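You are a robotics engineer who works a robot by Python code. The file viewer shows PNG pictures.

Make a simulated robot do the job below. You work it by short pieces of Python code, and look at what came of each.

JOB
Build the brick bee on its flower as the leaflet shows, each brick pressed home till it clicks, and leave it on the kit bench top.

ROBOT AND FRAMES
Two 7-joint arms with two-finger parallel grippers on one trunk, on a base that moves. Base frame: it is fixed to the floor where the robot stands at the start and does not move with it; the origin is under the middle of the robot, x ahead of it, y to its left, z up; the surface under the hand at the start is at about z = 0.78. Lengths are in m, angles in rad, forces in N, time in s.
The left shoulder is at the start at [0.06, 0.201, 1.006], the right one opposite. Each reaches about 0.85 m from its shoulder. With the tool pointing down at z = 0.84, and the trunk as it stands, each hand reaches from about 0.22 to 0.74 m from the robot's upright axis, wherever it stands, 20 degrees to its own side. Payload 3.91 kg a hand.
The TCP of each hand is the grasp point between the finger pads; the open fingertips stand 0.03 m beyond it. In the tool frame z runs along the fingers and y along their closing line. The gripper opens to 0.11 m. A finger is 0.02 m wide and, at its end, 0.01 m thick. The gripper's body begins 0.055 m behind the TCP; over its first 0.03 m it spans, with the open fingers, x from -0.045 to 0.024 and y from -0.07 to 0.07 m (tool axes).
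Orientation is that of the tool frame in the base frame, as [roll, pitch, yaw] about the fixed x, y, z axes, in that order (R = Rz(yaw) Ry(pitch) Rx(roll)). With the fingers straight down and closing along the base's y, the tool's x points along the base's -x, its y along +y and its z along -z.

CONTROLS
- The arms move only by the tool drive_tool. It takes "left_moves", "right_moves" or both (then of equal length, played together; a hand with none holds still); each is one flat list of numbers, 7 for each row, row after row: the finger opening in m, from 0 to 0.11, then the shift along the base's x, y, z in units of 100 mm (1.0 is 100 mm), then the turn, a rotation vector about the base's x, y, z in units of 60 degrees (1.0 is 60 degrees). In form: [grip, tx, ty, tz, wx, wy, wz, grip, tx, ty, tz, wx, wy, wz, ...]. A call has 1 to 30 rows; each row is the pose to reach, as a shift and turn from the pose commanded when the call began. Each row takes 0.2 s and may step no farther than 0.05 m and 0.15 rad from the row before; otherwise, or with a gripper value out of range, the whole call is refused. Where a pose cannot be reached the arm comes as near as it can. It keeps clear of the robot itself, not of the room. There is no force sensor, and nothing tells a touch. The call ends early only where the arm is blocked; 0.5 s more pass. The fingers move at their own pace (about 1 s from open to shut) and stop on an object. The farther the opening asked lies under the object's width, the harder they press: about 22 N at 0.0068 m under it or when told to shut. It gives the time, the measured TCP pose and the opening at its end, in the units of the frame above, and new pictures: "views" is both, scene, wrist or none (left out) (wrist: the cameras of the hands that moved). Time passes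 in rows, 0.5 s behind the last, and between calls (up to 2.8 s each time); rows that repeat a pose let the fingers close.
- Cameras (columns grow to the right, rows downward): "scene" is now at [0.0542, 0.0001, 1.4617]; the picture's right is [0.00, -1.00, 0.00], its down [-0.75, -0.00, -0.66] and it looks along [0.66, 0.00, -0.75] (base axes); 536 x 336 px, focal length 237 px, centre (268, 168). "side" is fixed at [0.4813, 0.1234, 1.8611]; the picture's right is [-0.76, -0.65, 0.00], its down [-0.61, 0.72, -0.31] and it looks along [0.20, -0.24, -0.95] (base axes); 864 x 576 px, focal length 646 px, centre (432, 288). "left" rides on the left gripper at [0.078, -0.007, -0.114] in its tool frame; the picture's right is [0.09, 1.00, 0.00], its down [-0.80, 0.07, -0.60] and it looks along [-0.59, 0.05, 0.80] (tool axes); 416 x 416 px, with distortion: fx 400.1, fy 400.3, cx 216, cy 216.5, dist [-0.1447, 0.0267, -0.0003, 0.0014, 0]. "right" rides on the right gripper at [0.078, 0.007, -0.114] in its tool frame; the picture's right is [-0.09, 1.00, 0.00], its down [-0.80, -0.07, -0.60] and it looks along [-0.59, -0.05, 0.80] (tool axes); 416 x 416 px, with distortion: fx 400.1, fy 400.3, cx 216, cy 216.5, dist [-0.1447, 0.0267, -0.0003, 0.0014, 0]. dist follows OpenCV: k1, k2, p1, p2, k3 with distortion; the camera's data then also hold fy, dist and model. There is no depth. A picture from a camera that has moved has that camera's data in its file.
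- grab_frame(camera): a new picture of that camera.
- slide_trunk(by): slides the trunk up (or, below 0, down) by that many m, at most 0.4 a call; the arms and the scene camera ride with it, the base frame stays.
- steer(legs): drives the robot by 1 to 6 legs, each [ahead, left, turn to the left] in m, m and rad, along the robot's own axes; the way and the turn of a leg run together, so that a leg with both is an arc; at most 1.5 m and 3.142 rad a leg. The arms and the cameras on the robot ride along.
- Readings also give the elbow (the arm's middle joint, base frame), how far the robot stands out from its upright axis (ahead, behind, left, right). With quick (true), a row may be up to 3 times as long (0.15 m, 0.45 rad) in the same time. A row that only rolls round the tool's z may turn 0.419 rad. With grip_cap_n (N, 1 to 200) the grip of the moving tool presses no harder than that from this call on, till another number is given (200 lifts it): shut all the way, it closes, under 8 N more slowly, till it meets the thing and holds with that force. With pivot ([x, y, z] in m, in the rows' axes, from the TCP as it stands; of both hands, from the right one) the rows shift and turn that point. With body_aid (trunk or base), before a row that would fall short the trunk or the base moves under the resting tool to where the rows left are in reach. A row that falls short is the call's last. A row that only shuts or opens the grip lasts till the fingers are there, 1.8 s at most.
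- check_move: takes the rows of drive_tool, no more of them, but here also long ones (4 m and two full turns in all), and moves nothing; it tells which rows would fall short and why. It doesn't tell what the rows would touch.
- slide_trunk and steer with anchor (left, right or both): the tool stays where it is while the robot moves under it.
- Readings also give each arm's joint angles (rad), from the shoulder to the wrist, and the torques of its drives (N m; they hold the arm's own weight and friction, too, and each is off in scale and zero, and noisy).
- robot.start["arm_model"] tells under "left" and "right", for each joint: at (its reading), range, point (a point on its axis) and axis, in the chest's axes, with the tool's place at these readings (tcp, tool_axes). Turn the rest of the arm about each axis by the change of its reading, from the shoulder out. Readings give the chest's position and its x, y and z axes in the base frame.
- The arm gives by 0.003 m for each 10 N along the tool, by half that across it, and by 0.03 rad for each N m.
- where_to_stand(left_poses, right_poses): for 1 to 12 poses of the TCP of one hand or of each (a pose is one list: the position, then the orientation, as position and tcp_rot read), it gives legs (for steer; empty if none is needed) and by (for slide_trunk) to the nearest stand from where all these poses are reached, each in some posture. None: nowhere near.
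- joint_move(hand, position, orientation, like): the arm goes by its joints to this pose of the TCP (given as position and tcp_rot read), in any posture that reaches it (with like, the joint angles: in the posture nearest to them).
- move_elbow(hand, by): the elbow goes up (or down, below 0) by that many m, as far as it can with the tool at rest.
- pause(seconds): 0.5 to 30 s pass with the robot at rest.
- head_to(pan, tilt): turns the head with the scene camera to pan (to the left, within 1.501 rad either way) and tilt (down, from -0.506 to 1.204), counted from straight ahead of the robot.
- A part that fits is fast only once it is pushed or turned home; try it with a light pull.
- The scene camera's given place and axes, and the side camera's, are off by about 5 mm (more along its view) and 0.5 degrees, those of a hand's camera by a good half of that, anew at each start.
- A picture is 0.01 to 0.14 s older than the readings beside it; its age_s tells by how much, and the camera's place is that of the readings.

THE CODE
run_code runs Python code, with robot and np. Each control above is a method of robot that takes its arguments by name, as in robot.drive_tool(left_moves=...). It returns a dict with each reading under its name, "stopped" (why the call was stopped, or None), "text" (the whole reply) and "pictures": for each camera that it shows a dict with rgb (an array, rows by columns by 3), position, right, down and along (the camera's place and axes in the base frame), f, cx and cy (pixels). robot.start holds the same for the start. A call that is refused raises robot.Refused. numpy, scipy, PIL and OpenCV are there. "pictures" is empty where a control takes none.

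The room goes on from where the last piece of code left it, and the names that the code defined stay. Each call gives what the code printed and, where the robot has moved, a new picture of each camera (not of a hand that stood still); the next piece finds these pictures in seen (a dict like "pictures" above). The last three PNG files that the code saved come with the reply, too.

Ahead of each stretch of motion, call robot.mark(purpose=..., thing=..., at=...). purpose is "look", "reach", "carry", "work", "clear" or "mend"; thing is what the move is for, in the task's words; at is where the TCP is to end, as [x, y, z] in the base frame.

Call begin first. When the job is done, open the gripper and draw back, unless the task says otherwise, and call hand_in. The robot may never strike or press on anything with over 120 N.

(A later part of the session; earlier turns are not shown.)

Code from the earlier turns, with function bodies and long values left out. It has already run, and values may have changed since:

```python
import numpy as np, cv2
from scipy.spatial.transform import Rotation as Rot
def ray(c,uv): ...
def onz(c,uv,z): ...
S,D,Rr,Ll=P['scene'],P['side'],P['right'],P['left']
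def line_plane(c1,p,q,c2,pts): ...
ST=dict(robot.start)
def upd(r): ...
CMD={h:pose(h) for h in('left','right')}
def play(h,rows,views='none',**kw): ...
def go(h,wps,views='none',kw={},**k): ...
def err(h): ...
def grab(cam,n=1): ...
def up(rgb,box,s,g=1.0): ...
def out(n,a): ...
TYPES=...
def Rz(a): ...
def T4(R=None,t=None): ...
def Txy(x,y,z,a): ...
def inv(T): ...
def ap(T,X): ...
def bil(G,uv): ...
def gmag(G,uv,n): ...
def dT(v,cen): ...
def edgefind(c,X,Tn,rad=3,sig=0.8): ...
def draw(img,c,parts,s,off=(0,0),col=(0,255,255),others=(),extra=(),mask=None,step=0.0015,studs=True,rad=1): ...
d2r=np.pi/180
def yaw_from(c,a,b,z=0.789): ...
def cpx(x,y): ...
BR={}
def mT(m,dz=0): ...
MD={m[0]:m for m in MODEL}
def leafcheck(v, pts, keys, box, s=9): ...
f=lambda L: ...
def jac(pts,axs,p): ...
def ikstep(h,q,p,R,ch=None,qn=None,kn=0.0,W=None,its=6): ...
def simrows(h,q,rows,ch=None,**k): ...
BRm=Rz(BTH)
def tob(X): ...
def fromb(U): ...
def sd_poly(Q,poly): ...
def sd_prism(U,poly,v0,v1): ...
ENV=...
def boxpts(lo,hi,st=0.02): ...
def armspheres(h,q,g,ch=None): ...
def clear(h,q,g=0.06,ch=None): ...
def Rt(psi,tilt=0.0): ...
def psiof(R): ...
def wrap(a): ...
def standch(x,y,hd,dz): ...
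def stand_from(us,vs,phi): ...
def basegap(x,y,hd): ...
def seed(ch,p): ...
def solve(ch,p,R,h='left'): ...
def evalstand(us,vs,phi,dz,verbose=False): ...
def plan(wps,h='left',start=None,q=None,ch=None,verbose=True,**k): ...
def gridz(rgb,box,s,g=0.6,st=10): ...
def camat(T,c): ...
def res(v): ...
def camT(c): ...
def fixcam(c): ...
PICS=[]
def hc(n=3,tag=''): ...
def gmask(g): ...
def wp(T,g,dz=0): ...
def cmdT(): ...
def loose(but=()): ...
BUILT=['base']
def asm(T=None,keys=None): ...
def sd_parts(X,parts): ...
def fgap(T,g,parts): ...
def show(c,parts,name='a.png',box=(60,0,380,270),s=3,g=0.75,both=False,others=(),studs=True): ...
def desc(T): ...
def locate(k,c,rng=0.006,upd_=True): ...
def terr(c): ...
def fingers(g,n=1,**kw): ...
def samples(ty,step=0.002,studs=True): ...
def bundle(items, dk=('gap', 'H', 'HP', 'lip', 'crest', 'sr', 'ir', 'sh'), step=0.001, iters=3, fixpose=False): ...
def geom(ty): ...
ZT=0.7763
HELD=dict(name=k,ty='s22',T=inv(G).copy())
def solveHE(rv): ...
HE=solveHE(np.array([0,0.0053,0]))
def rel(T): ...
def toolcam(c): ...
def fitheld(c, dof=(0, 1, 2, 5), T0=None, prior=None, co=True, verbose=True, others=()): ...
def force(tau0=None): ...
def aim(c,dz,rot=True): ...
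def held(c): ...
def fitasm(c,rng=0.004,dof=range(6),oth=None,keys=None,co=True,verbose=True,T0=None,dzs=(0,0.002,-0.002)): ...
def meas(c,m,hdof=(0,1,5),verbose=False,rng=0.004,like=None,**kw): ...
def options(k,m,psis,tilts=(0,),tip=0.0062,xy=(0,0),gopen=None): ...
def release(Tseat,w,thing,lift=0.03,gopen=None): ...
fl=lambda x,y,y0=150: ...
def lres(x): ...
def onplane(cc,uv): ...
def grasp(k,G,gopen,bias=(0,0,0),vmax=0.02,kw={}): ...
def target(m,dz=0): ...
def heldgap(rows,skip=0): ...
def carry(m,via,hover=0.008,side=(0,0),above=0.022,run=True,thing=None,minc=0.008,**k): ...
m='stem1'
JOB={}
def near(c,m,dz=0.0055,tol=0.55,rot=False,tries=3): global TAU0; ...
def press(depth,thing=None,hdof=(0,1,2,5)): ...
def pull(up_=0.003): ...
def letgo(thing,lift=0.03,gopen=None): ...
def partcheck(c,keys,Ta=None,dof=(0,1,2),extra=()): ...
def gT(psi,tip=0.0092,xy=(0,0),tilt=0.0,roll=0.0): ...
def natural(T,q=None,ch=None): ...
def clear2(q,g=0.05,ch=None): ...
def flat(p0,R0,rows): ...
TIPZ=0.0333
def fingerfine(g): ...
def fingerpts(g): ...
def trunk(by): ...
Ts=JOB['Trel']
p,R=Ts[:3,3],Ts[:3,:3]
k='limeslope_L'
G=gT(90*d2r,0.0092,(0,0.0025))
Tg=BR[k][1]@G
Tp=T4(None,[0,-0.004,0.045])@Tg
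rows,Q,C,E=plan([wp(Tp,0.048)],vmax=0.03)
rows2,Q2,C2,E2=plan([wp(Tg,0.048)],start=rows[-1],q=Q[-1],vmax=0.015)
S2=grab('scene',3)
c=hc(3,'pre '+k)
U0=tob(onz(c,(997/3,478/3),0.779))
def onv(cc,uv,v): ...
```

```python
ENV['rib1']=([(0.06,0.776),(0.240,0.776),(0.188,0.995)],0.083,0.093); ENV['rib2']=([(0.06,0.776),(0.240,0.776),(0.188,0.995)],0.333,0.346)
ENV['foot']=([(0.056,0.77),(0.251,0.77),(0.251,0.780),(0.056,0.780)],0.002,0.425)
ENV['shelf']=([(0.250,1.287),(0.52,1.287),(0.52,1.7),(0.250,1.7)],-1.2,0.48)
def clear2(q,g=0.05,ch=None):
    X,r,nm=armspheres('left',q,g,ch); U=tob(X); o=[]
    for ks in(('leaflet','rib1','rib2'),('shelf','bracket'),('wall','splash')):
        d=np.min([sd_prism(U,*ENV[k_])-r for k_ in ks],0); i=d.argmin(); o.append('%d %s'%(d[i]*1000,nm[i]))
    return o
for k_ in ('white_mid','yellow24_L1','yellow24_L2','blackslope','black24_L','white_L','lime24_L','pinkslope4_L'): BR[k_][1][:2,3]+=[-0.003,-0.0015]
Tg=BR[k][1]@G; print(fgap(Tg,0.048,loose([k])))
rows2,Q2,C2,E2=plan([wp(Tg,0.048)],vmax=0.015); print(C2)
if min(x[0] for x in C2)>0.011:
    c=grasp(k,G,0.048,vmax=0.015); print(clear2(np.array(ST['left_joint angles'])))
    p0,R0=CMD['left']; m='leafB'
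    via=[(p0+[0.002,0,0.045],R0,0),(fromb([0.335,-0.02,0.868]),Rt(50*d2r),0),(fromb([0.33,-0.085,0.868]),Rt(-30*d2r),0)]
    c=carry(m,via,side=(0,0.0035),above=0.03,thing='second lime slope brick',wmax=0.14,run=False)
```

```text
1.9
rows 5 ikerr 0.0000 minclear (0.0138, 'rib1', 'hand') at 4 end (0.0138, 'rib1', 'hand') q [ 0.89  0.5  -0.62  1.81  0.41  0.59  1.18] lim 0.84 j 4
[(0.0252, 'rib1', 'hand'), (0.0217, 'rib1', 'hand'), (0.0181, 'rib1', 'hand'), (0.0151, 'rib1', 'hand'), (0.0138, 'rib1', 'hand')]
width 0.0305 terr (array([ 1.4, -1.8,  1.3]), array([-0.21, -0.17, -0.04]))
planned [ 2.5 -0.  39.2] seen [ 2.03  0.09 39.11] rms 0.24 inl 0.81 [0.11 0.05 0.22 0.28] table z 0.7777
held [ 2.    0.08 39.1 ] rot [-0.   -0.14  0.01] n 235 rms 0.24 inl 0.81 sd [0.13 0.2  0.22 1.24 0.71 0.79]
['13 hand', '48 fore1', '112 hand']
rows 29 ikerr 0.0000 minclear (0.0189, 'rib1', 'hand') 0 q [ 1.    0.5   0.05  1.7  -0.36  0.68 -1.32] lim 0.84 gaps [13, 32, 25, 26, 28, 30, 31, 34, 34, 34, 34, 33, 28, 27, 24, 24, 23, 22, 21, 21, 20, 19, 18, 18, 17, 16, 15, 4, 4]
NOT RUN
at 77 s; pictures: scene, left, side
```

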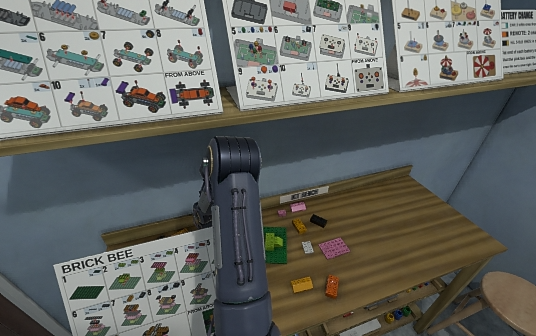

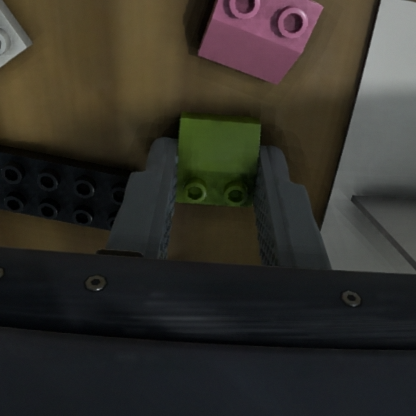

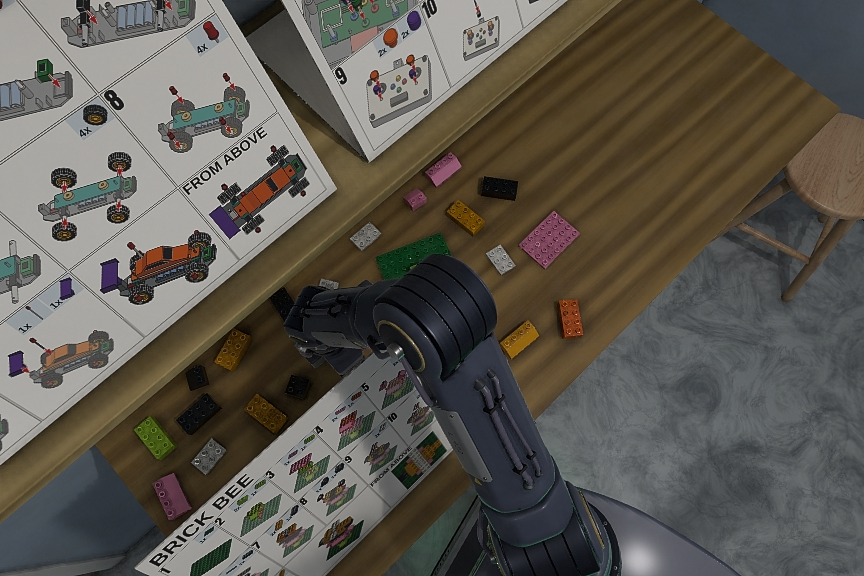

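```python
def seat(c,m,depth,thing,rot=False,maxdepth=None,okz=0.00035):
    c=near(c,m,rot=rot)
    if not JOB['ok']: print('not aligned'); return c,False
    c=press(depth,thing)
    if c['off'][2,3]>okz and maxdepth: c=press(maxdepth,thing)
    if c['off'][2,3]>okz or np.hypot(*c['off'][:2,3])>0.0006: print('not down'); return c,False
    c=pull(); return c,JOB['held']
thing='second lime slope brick'
c=carry(m,via,side=(0,0.0035),above=0.03,thing=thing,wmax=0.14)
c,ok=seat(c,m,0.008,thing); print(ok)
show(c,asm(c['Ta'])+[(HELD['ty'],c['Tb'])],box=(60,0,380,280),s=2.5,both=True)
```

```text
rows 29 ikerr 0.0000 minclear (0.0189, 'rib1', 'hand') 0 q [ 1.    0.5   0.05  1.7  -0.36  0.68 -1.32] lim 0.84 gaps [13, 32, 25, 26, 28, 30, 31, 34, 34, 34, 34, 33, 28, 27, 24, 24, 23, 22, 21, 21, 20, 19, 18, 18, 17, 16, 15, 4, 4]
dq [ 0.01 -0.    0.01  0.01  0.   -0.   -0.  ]
asm (0.7253 -0.1550 0.7770 | -27.25) tilt [-0.1  -0.07] n 1319 rms 0.23 inl 0.87 sd [0.03 0.03 0.06 0.13 0.09 0.04]
held [ 2.3   0.01 38.53] rot [0.   0.   0.01] n 232 rms 0.18 inl 0.81 sd [0.08 0.03 0.14 0.2 ]
hover leafB off [ 0.09 -7.02  7.57  0.27 -0.15  0.2 ] inhand [ 2.3  0.  38.5] asm (0.7253 -0.1550 0.7770 | -27.25) (1319, np.float64(0.23), 0.87) g 0.0305
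near leafB off [-0.56 -0.03  5.83  0.21 -0.21 -0.22] inhand [ 2.3  0.  38.5] asm (0.7261 -0.1557 0.7754 | -27.19) (1503, np.float64(0.24), 0.85) g 0.0305
near leafB off [-0.22 -0.06  6.05  0.19 -0.24  0.21] inhand [ 2.3  0.  38.5] asm (0.7255 -0.1564 0.7766 | -27.21) (1500, np.float64(0.25), 0.87) g 0.0305
press leafB off [-0.05  0.16 -0.58 -0.1  -0.09  0.05] inhand [ 1.7  0.1 39.8] asm (0.7253 -0.1543 0.7763 | -27.18) (1391, np.float64(0.24), 0.85) g 0.0305
  depth 0.008 F [-2.2  3.1 22.6] deflection 8.6
pull leafB off [-0.04  0.15 -0.58 -0.02 -0.02  0.13] inhand [ 1.7  0.1 39.8] asm (0.7255 -0.1563 0.7796 | -27.30) (1391, np.float64(0.22), 0.88) g 0.0305
  plate rose 3.2 holds
True
at 87 s; pictures: scene, left, side, a.png
```

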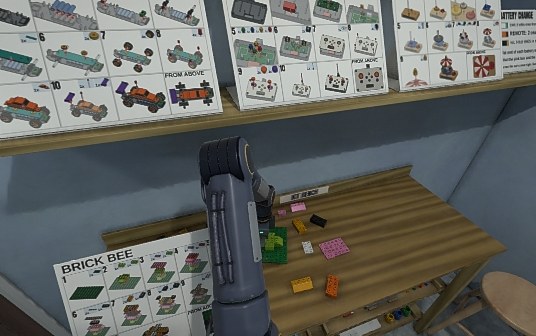

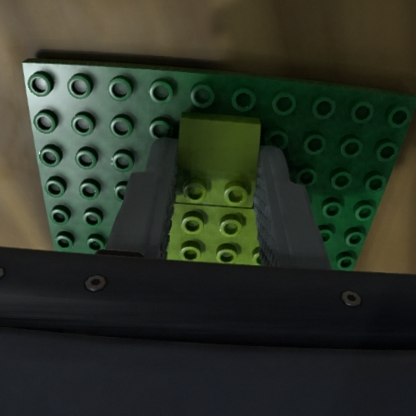

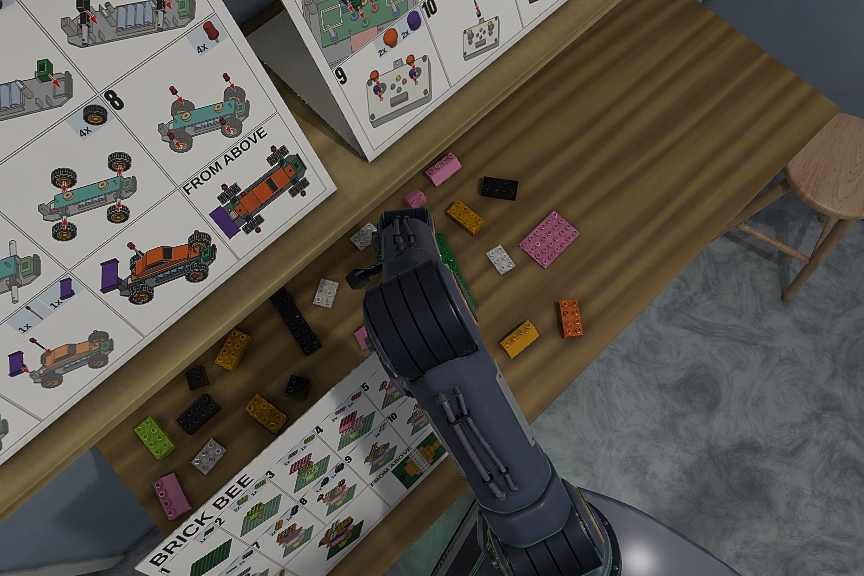

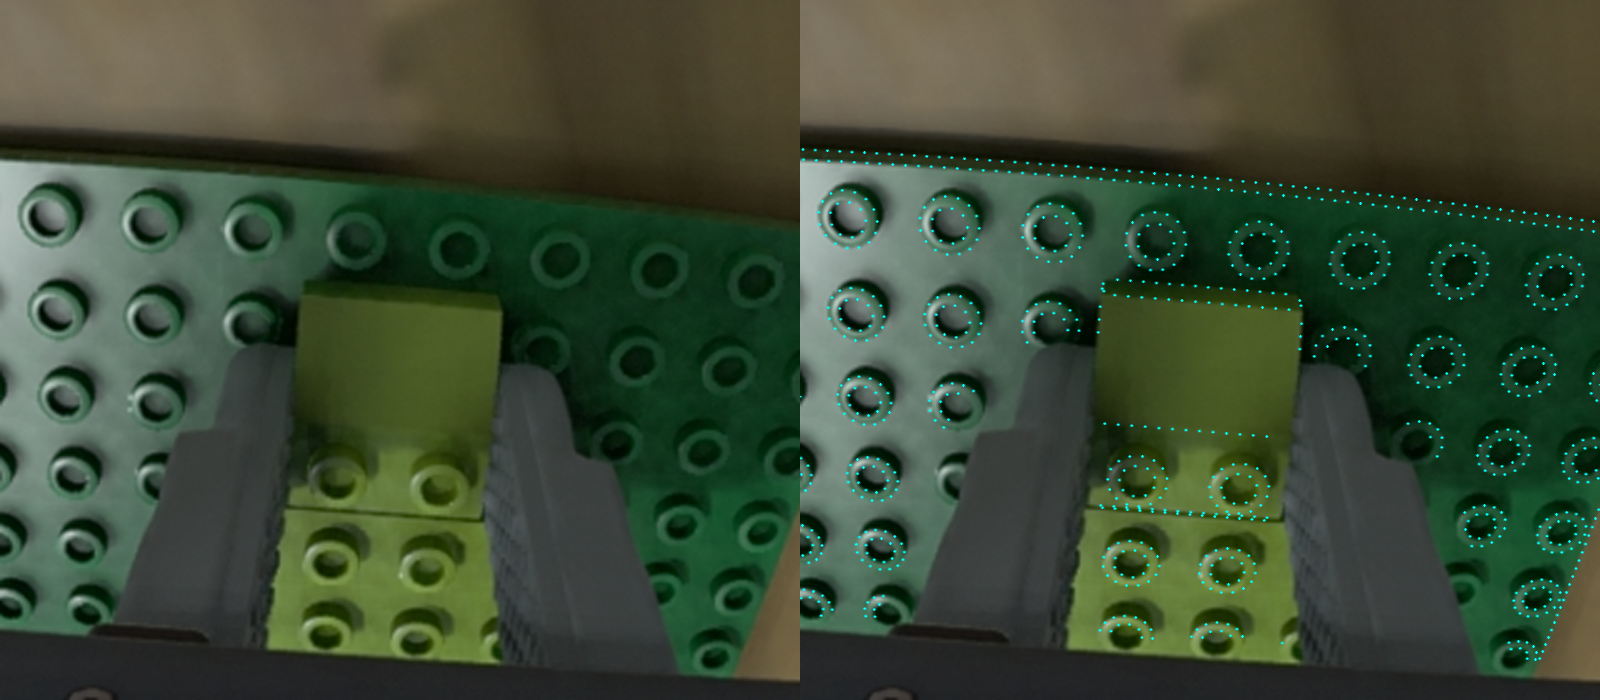

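```python
HE[0,3]+=0.001; HELD['T'][0,3]+=0.001
_meas0=meas
def zc(c):
    # height over the seat if the brick is taken to sit exactly on its studs sideways
    Ts=inv(c['seat']); o=ap(Ts,c['position']); b=c['off'][:3,3]; top=b+[0,0,TYPES[MD[c['m']][1]][2]*0.0192*0.8]; d=top-o; d/=-d[2]; h=d[:2]; t=-(b[:2]@h)/(h@h)
    return (b[2]-t)*1e3
def meas(c,m,**k):
    c=_meas0(c,m,**k); c['m']=m; c['zc']=zc(c)
    if c['tag'][:4] in('pres','pull'): print('  zc %.2f  tool over seat %.2f'%(c['zc'],(inv(c['seat'])@c['tool'])[2,3]*1e3))
    return c
def reach(k,G,gopen,via,thing,pre=(0,0,0.045),run=True,minc=0.012,**kw):
    Tg=BR[k][1]@G; Tp=T4(None,pre)@Tg; kk=dict(wmax=0.14); kk.update(kw)
    rows,Q,C,E=plan(list(via)+[wp(Tp,gopen)],**kk); parts=loose()+asm()
    fg=[int(min(99,1000*sd_parts(ap(T4(R,p),fingerpts(g)),parts).min())) for p,R,g in rows]; print('finger gaps',fg)
    rows2,Q2,C2,E2=plan([wp(Tg,gopen)],start=rows[-1],q=Q[-1],vmax=0.015); print('at grasp',clear2(Q2[-1],gopen),'fgap',fgap(Tg,gopen,loose([k])+asm()))
    if not run or max(E.max(),E2.max())>0.002 or min(x[0] for x in C)<minc or min(fg)<4: print('NOT RUN'); return None
    robot.mark(purpose='reach',thing=thing,at=[float(x) for x in Tg[:3,3]])
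    r=play('left',rows); print('dq',(np.array(ST['left_joint angles'])-Q[-1]).round(2),'chest z',ST['chest position'][2])
    c=hc(3,'pre '+k); print(terr(c)); locate(k,c); Tg=BR[k][1]@G
    rows2,Q2,C2,E2=plan([wp(Tg,gopen)],vmax=0.015); print('at grasp',clear2(Q2[-1],gopen),'fgap',fgap(Tg,gopen,loose([k])+asm())); JOB['down']=min(x[0] for x in C2)
    return c
letgo(thing,lift=0.032); BR['green'][1]=Txy(0.7258,-0.1548,ZT,-27.2*d2r)
k='lime24_L'; G=gT(90*d2r); thing='far lime 2x4 brick'
c=reach(k,G,0.082,[(fromb([0.37,0.03,0.875]),Rt(-105*d2r),0.06)],thing)
if c:
    for k_ in('black24_L','white_L','blackslope','pinkslope4_L'):
        try: locate(k_,c,upd_=False)
        except Exception as e: print(k_,e)
    show(c,loose(),box=(0,0,416,280),s=3)
```

```text
rows 14 ikerr 0.0000 minclear (0.0226, 'splash', 'finger') at 13 end (0.0226, 'splash', 'finger') q [ 1.95  0.82  0.06  0.81  0.08  1.18 -2.18] lim 0.3 j 1
finger gaps [18, 30, 35, 40, 53, 39, 37, 35, 34, 32, 30, 29, 28, 27]
rows 5 ikerr 0.0000 minclear (0.0125, 'splash', 'finger') at 4 end (0.0125, 'splash', 'finger') q [ 1.94  0.9   0.06  0.81  0.08  1.11 -2.18] lim 0.3 j 1
at grasp ['32 fore1', '88 elbow', '12 finger'] fgap 12.7
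dq [-0.01  0.   -0.02 -0.01  0.01  0.01 -0.01] chest z 1.0467
(array([1.4, 1.1, 0. ]), array([-0.02,  0.18, -0.11]))
lime24_L moved [ 0.1 -2.6] -0.2 (0.8871 0.3308 0.7763 | 173.71) n 435 rms 0.20 inl 0.95 | z free (0.8871 0.3310 0.7767 | 173.71) 0.17 0.96
rows 5 ikerr 0.0000 minclear (0.0121, 'splash', 'finger') at 4 end (0.0121, 'splash', 'finger') q [ 1.93  0.89  0.04  0.82  0.09  1.1  -2.18] lim 0.31 j 1
at grasp ['34 fore1', '87 elbow', '12 finger'] fgap 13.6
black24_L moved [ 0.9 -1.7] -0.0 (0.8619 0.2589 0.7763 | -95.27) n 266 rms 0.31 inl 0.91 | z free (0.8618 0.2583 0.7755 | -95.21) 0.28 0.89
white_L moved [ 1.  -1.9] -1.2 (0.8019 0.2964 0.7763 | -86.64) n 64 rms 0.12 inl 0.92 | z free (0.8025 0.2970 0.7774 | -86.67) 0.11 0.91
blackslope moved [ 0.  -1.7] 1.7 (0.9098 0.2212 0.7763 | 151.86) n 24 rms 0.21 inl 0.92 | z free (0.9094 0.2259 0.7817 | 151.51) 0.17 0.91
pinkslope4_L moved [ 0.2 -3.3] -0.1 (0.8003 0.3748 0.7763 | -18.41) n 248 rms 0.19 inl 0.92 | z free (0.8002 0.3748 0.7761 | -18.41) 0.15 0.91
at 93 s; pictures: scene, left, side, a.png
```

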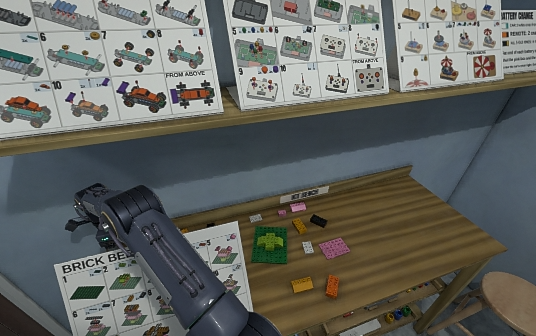

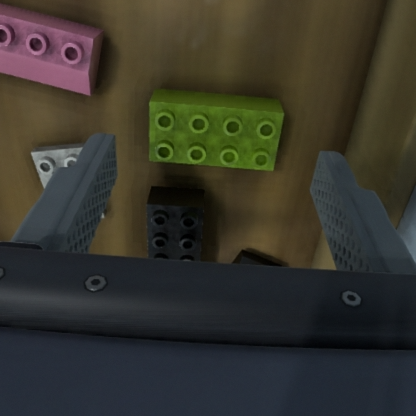

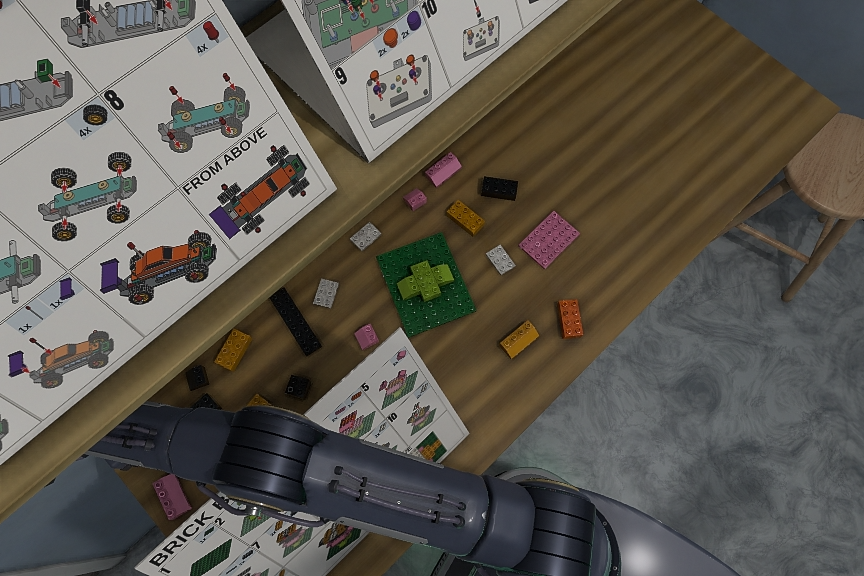

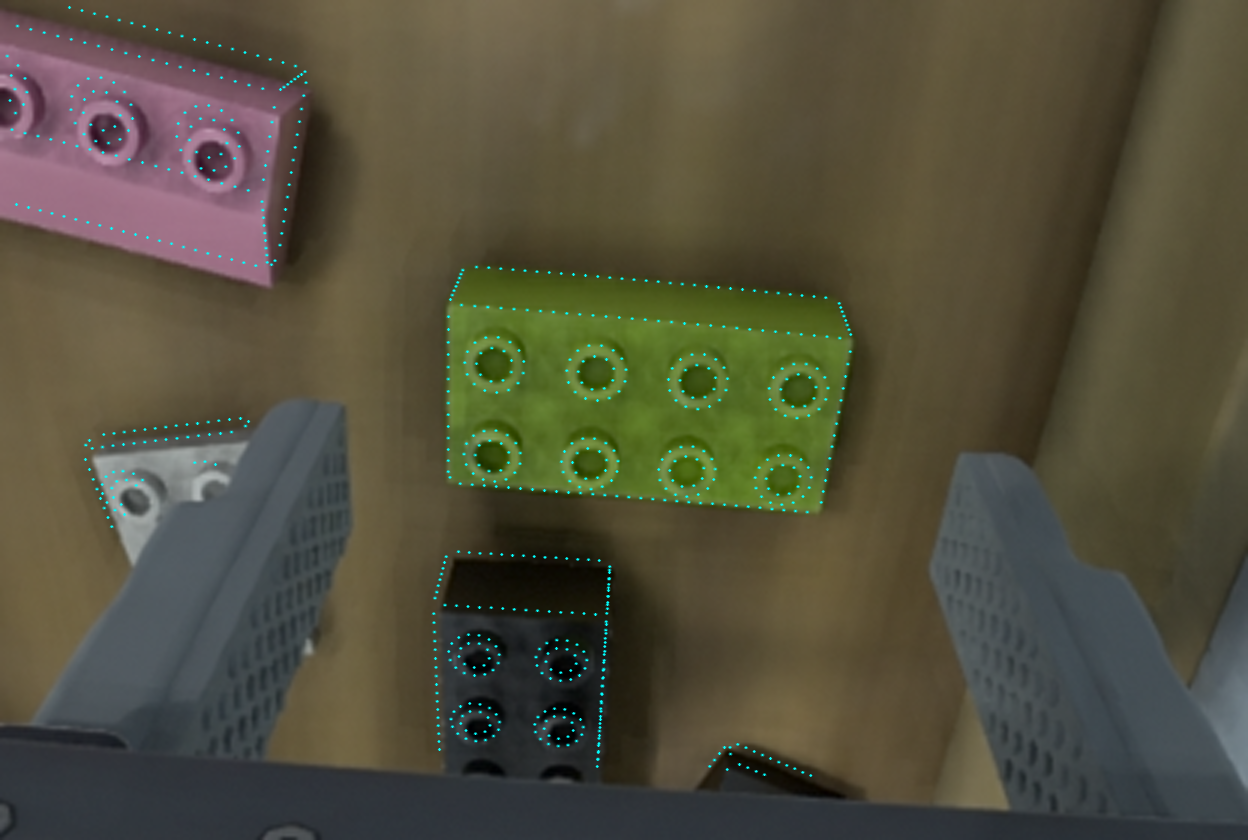

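```python
print('splash foot',tob(onz(c,[(1160/3,5/3),(1040/3,440/3)],ZT)),'top rear edge',[tob(onz(c,(1220/3,615/3),z)) for z in (0.816,0.826,0.836)])
for k_ in('black24_L','white_L','pinkslope4_L'): locate(k_,c)
BR['blackslope'][1][:2,3]+=[0,-0.0017]
c=grasp(k,G,0.082,bias=(-0.001,-0.0005,0),vmax=0.015); print(clear2(np.array(ST['left_joint angles'])))
p0,R0=CMD['left']; m='stem2'
via=[(p0+[-0.005,-0.005,0.05],R0,0),(fromb([0.365,0.03,0.885]),Rt(-108*d2r),0)]
c=carry(m,via,above=0.025,thing=thing,vmax=0.04)
```

```text
splash foot [[0.4747 0.4481 0.7763]
 [0.4751 0.372  0.7763]] top rear edge [array([0.4988, 0.3622, 0.816 ]), array([0.4922, 0.3685, 0.826 ]), array([0.4857, 0.3747, 0.836 ])]
black24_L moved [ 0.9 -1.7] -0.0 (0.8619 0.2589 0.7763 | -95.27) n 266 rms 0.31 inl 0.91 | z free (0.8618 0.2583 0.7755 | -95.21) 0.28 0.89
white_L moved [ 1.  -1.9] -1.2 (0.8019 0.2964 0.7763 | -86.64) n 64 rms 0.12 inl 0.92 | z free (0.8025 0.2970 0.7774 | -86.67) 0.11 0.91
pinkslope4_L moved [ 0.2 -3.3] -0.1 (0.8003 0.3748 0.7763 | -18.41) n 248 rms 0.19 inl 0.92 | z free (0.8002 0.3748 0.7761 | -18.41) 0.15 0.91
width 0.0627 terr (array([1. , 0.2, 0.4]), array([0.11, 0.32, 0.15]))
planned [ 0.   0.  39.2] seen [ 0.01  0.01 39.21] rms 0.21 inl 0.93 [0.05 0.02 0.1  0.09] table z 0.7766
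held [ 0.    0.13 39.26] rot [-0.34  0.1  -0.16] n 582 rms 0.20 inl 0.93 sd [0.06 0.06 0.09 0.31 0.18 0.18]
['34 fore1', '87 elbow', '29 finger']
rows 36 ikerr 0.0000 minclear (0.0232, 'leaflet', 'hand') 22 q [ 0.43  0.55 -0.6   1.69  0.13  0.7   1.53] lim 0.32 gaps [20, 28, 30, 32, 35, 37, 39, 41, 48, 46, 47, 46, 46, 45, 45, 44, 44, 43, 42, 38, 36, 35, 35, 34, 34, 33, 33, 32, 32, 32, 31, 31, 30, 30, 18, 5]
dq [ 0.03 -0.02  0.04  0.01 -0.04  0.    0.02]
asm (0.7249 -0.1555 0.7769 | -27.76) tilt [0.03 0.03] n 1726 rms 0.25 inl 0.89 sd [0.02 0.02 0.05 0.08 0.08 0.04]
held [ 0.02  0.11 39.28] rot [ 0.    0.   -0.09] n 586 rms 0.19 inl 0.93 sd [0.04 0.02 0.09 0.08]
hover stem2 off [0.49 1.12 7.92 0.23 0.12 0.42] inhand [ 0.   0.1 39.3] asm (0.7249 -0.1555 0.7769 | -27.76) (1726, np.float64(0.25), 0.89) g 0.0627
at 104 s; pictures: scene, left, side
```

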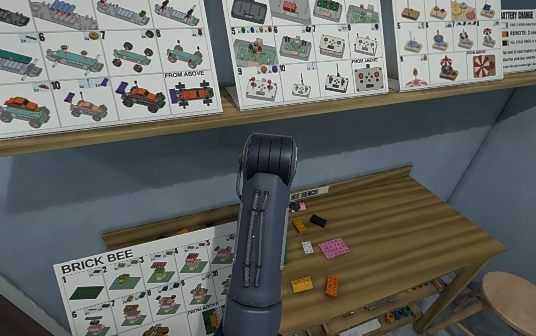

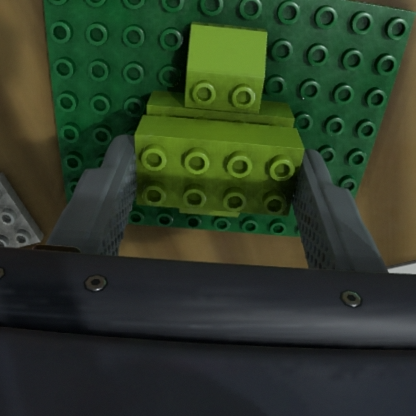

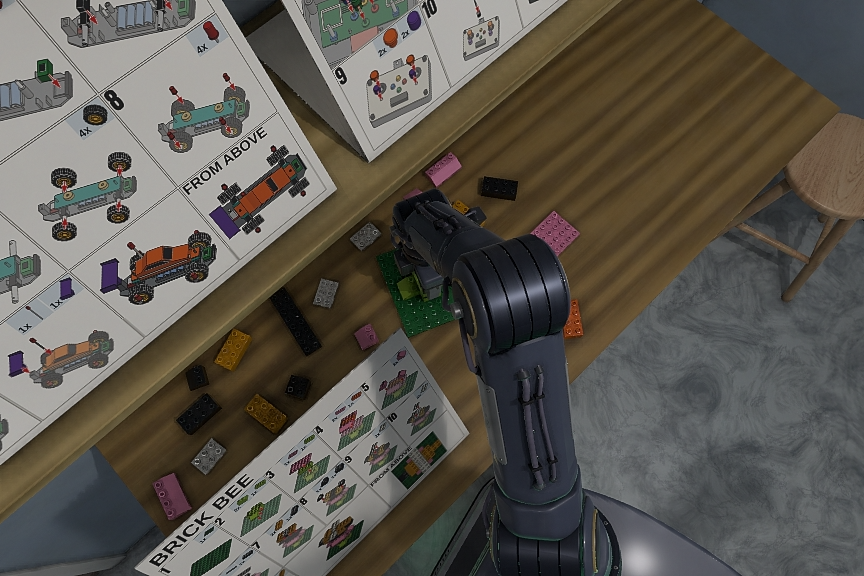

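```python
def flip(): HELD['T']=HELD['T']@T4(Rz(np.pi))
c,ok=seat(c,m,0.011,thing); print(ok)
options('pinkplate',['pplate'],(0,180),tip=0.0036,gopen=0.082)
for k_,pss in (('orange',(0,180,90,-90)),('pinkslope4_R',(90,-90)),('pink2_R',(90,-90)),('black24_R',(0,180,90,-90))):
    for ps in pss:
        T=BR[k_][1]@gT(ps*d2r); q,e=natural(T); print(k_,ps,'W %.0f e %.3f'%(psiof(T)/d2r,e),clear2(q),q.round(2))
```

```text
near stem2 off [-0.09 -0.18  5.04  0.27  0.06  0.36] inhand [ 0.   0.1 39.3] asm (0.7245 -0.1551 0.7762 | -27.77) (1769, np.float64(0.25), 0.89) g 0.0627
press stem2 off [-0.29 -0.84  3.93  0.24 -0.18  0.24] inhand [-0.   0.1 38.5] asm (0.7251 -0.1555 0.7755 | -27.75) (1837, np.float64(0.25), 0.88) g 0.0625
  zc 2.55  tool over seat 42.40
  depth 0.011 F [-2.1  1.  32.4] deflection 12.9
not down
False
psi 0 tilt 0 pick psiW -95 e0.000 (0.0902, 'shelf', 'elbow') q4 1.39 q7 -0.46 fg 29.5 | pplate psiW -28 e0.000 (0.0509, 'shelf', 'fore1') q7 0.22 fg 15.3
psi 180 tilt 0 pick psiW 85 e0.000 (0.0902, 'shelf', 'elbow') q4 1.39 q7 2.68 fg 29.5 | pplate psiW 152 e0.000 (0.0492, 'shelf', 'fore1') q7 -2.88 fg 15.3
orange 0 W 135 e 0.000 ['144 upper', '47 elbow', '285 elbow'] [ 0.65  0.68  0.46  1.98 -1.04  0.74 -1.91]
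orange 180 W -45 e 0.000 ['189 hand', '117 elbow', '337 hand'] [ 0.12  0.63 -0.21  1.98 -0.46  0.49  0.78]
orange 90 W -135 e 0.000 ['162 hand', '73 elbow', '322 elbow'] [ 0.4   0.63  0.15  1.98 -0.81  0.6  -0.5 ]
orange -90 W 45 e 0.000 ['206 hand', '167 elbow', '329 hand'] [-0.15  0.7  -0.55  1.98  0.02  0.45  1.94]
pinkslope4_R 90 W -8 e 0.000 ['64 elbow', '158 upper', '11 wrist'] [ 0.7   1.24 -0.2   0.3  -0.06  1.37  0.57]
pinkslope4_R -90 W 172 e 0.000 ['40 elbow', '156 elbow', '-42 hand'] [ 0.78  1.24  0.38  0.3  -0.64  1.4  -2.49]
pink2_R 90 W 165 e 0.000 ['26 elbow', '88 elbow', '-38 hand'] [ 1.    1.    0.46  0.81 -0.68  1.19 -2.55]
pink2_R -90 W -15 e 0.000 ['75 upper', '82 upper', '17 hand'] [ 0.77  0.97 -0.17  0.81 -0.1   1.11  0.37]
black24_R 0 W -149 e 0.000 ['79 elbow', '98 elbow', '66 hand'] [ 0.69  1.04  0.3   0.84 -0.61  1.16 -1.51]
black24_R 180 W 31 e 0.000 ['139 upper', '104 elbow', '87 hand'] [ 0.43  1.05 -0.37  0.84  0.04  1.09  1.37]
black24_R 90 W -59 e 0.000 ['112 elbow', '98 upper', '79 hand'] [ 0.56  1.02 -0.02  0.84 -0.31  1.11 -0.05]
black24_R -90 W 121 e 0.000 ['162 upper', '126 elbow', '78 hand'] [ 0.3   1.12 -0.74  0.84  0.41  1.12  2.79]
at 106 s; pictures: scene, left, side
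```

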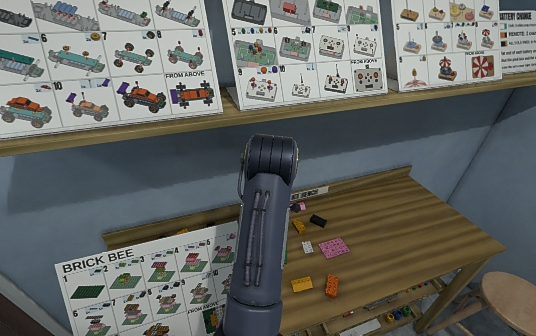

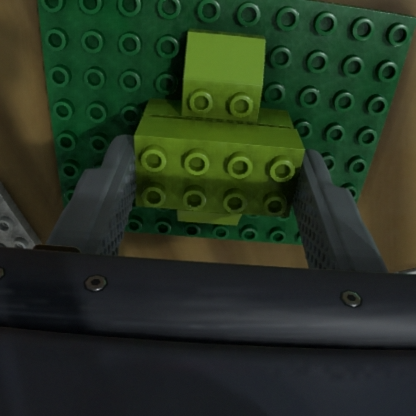

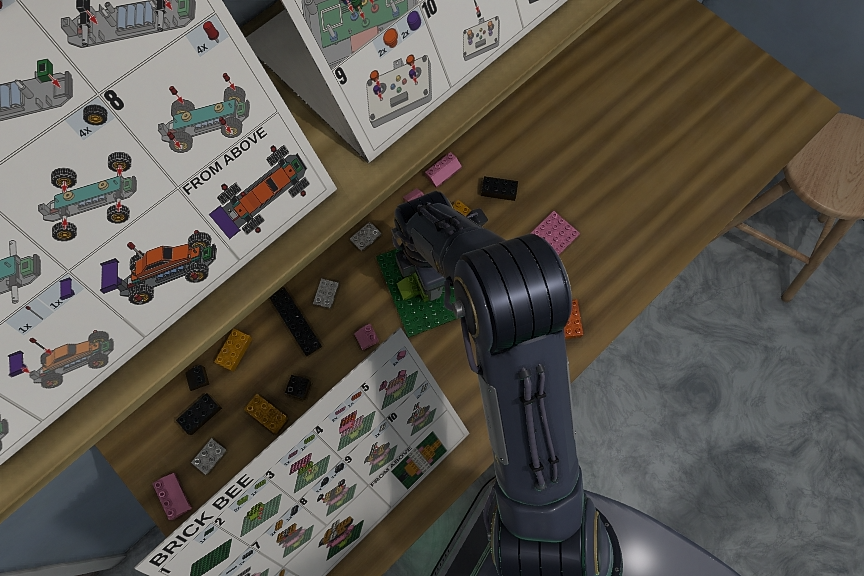

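```python
HELD['T']=c['Th']; robot.mark(purpose='mend',thing=thing,at=[float(x) for x in JOB['Tseat'][:3,3]])
r=go('left',[wp(JOB['Tseat'],0,0.0045)],vmax=0.008); c=meas(hc(3,'lift '+m),m,hdof=(0,1,2,5),dzs=(0,)); fitheld(c,dof=range(6))
out('a.png',np.hstack([up(x['rgb'],(120,70,320,230),4,0.7) for x in PICS[-2:]]))
```

```text
lift stem2 off [-0.15 -0.38  6.65  0.23 -0.17 -0.02] inhand [-0.   0.1 38.4] asm (0.7245 -0.1563 0.7759 | -27.77) (1764, np.float64(0.24), 0.89) g 0.0625
held [-0.13  0.17 38.31] rot [-0.22 -0.58 -0.11] n 576 rms 0.19 inl 0.96 sd [0.05 0.05 0.08 0.25 0.15 0.15]
at 107 s; pictures: scene, side, a.png
```

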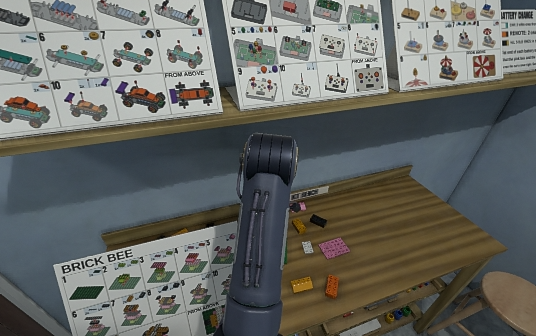

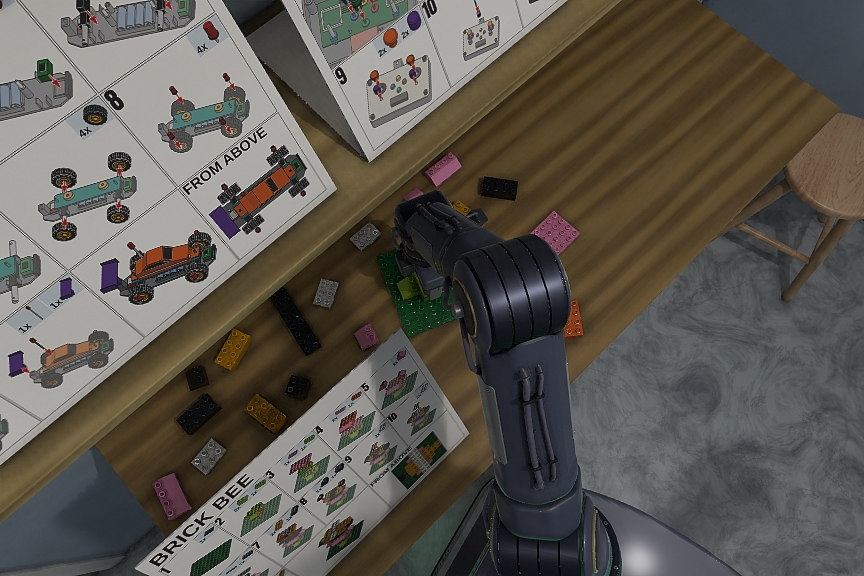

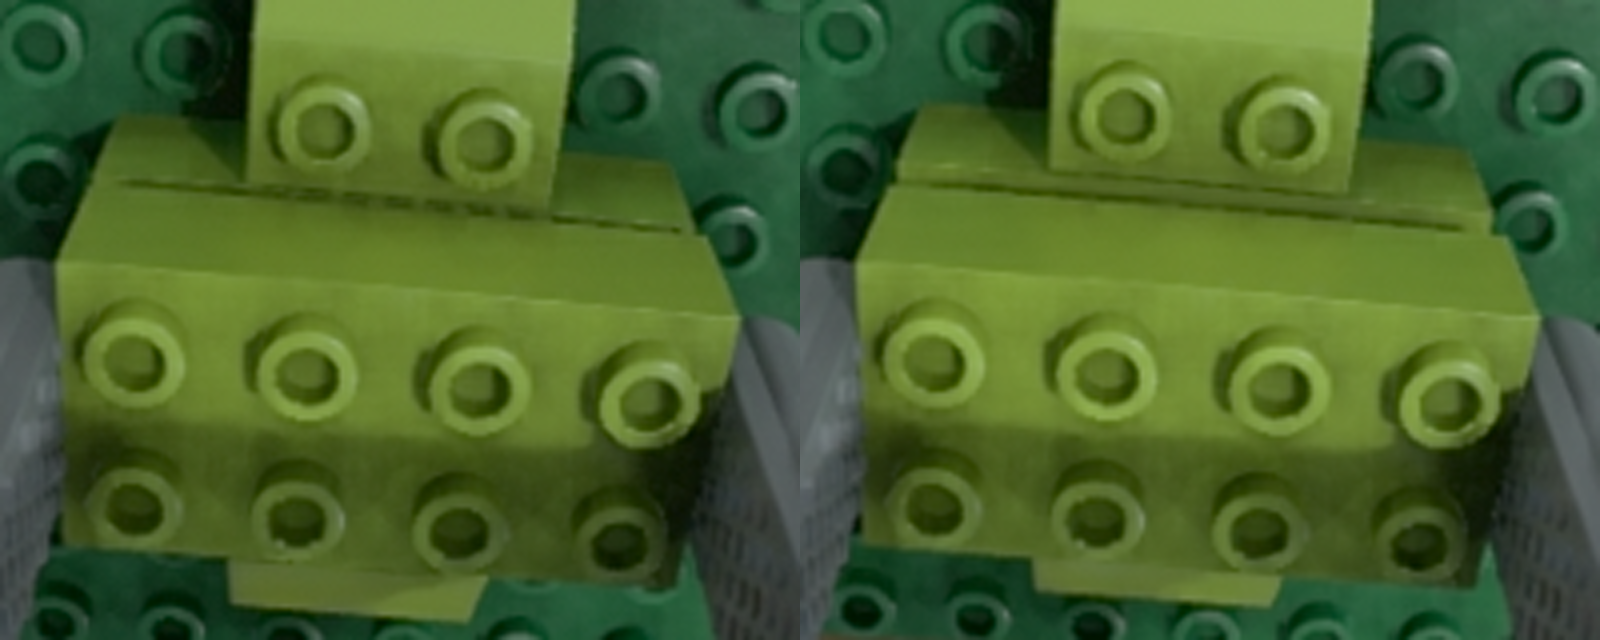

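```python
HELD['T']=c['Th']; Tn_=aim(c,0.0046,rot=False); print((Tn_[:3,3]-c['cmd'][:3,3])*1e3)
r=go('left',[wp(Tn_,0)],vmax=0.002); c=meas(hc(3,'near '+m),m,hdof=(0,1,5),dzs=(0,))
for cc in PICS[-5:]:
    Tt=inv(PICS[-1]['Ta']); print(cc['tag'],'cmd',(ap(Tt,cc['cmd'][:3,3])*1e3).round(2),'tool in plate frame',((inv(cc['Ta'])@cc['tool'])[:3,3]*1e3).round(2),cc['q'])
```

```text
[ 0.3093  0.259  -2.0481]
near stem2 off [ 0.02 -0.03  4.41  0.23 -0.17 -0.02] inhand [-0.   0.1 38.4] asm (0.7259 -0.1557 0.7766 | -27.86) (1771, np.float64(0.26), 0.89) g 0.0625
hover stem2 cmd [-0.63  0.63 72.54] tool in plate frame [ 0.68  0.98 72.81] [0.464, 0.529, -0.559, 1.696, 0.093, 0.702, 1.55]
near stem2 cmd [-1.11 -0.49 70.11] tool in plate frame [ 0.07 -0.36 69.92] [0.466, 0.536, -0.555, 1.7, 0.096, 0.693, 1.55]
press stem2 cmd [-1.   -0.3  54.07] tool in plate frame [-0.3  -1.03 68.  ] [0.471, 0.546, -0.552, 1.695, 0.103, 0.686, 1.543]
lift stem2 cmd [-1.03 -0.32 69.57] tool in plate frame [-0.17 -0.55 70.64] [0.463, 0.532, -0.557, 1.703, 0.094, 0.689, 1.543]
near stem2 cmd [-0.87  0.05 67.53] tool in plate frame [ 0.   -0.2  68.41] [0.466, 0.538, -0.555, 1.703, 0.098, 0.684, 1.539]
at 108 s; pictures: scene, side
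```

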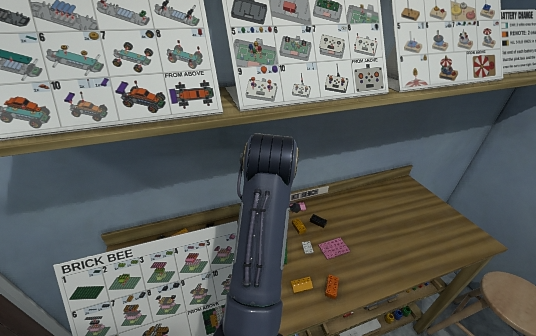

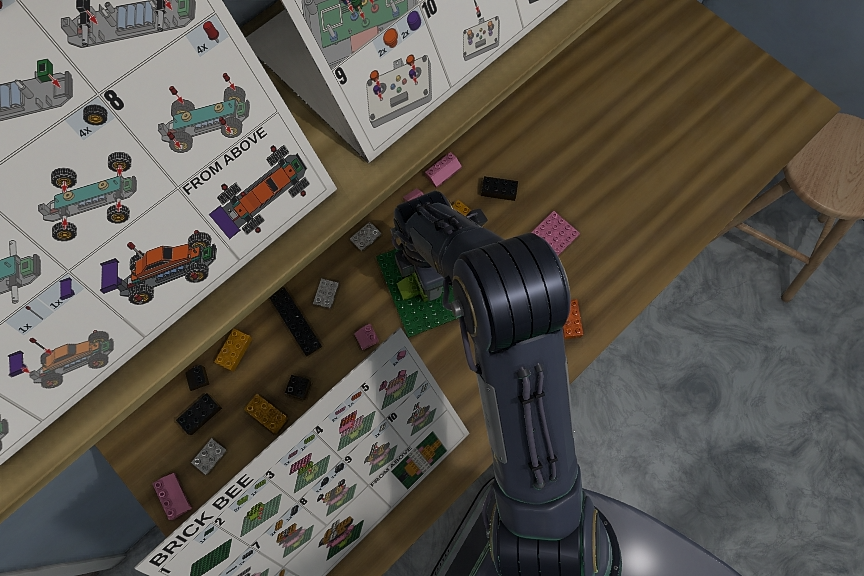

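```python
JOB['Tseat']=aim(c,0,rot=False); TAU0=np.array(ST['left_joint torques']); robot.mark(purpose='work',thing=thing,at=[float(x) for x in JOB['Tseat'][:3,3]])
r=go('left',[wp(JOB['Tseat'],0,0.0012)],vmax=0.0015); c=meas(hc(3,'touch '+m),m,hdof=(0,1,5),dzs=(0,)); print(force())
```

```text
touch stem2 off [ 0.15 -0.06  3.21  0.22 -0.25 -0.06] inhand [-0.   0.1 38.4] asm (0.7252 -0.1556 0.7763 | -27.78) (1807, np.float64(0.25), 0.88) g 0.0625
[0.4637 0.2723 5.1092]
at 109 s; pictures: scene, side
```

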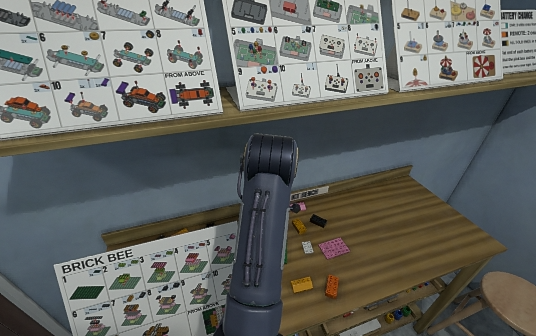

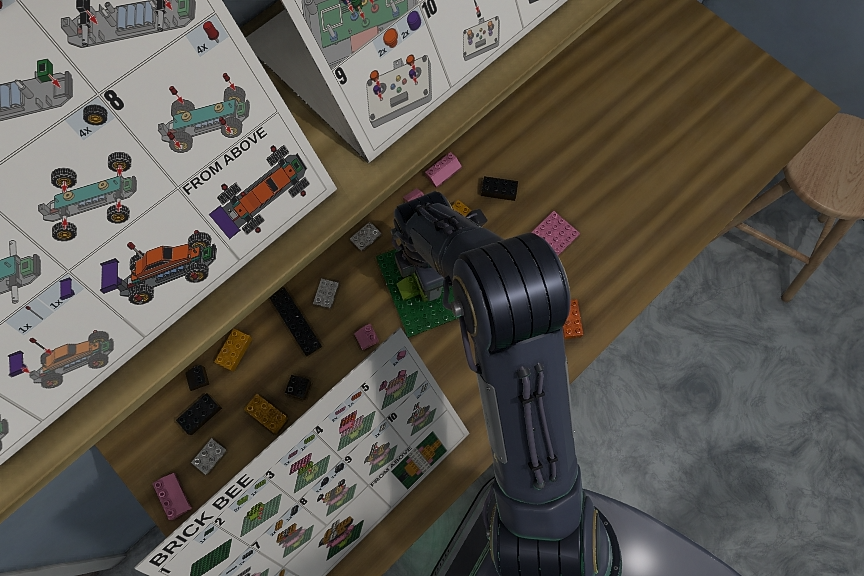

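```python
c=press(0.010,thing)
if abs(c['zc'])<0.35: c=pull()
```

```text
press stem2 off [ 0.15 -0.13  0.1   0.08 -0.27 -0.07] inhand [ 0.1  0.1 38.3] asm (0.7240 -0.1567 0.7765 | -27.79) (1848, np.float64(0.25), 0.89) g 0.0629
  zc -0.14  tool over seat 38.35
  depth 0.01 F [-0.8  1.8 23.6] deflection 10.7
pull stem2 off [ 0.15 -0.1   0.07  0.05 -0.23 -0.05] inhand [ 0.1  0.1 38.3] asm (0.7257 -0.1551 0.7795 | -27.81) (1851, np.float64(0.24), 0.88) g 0.0626
  zc -0.13  tool over seat 38.32
  plate rose 3.0 holds
at 111 s; pictures: scene, side
```

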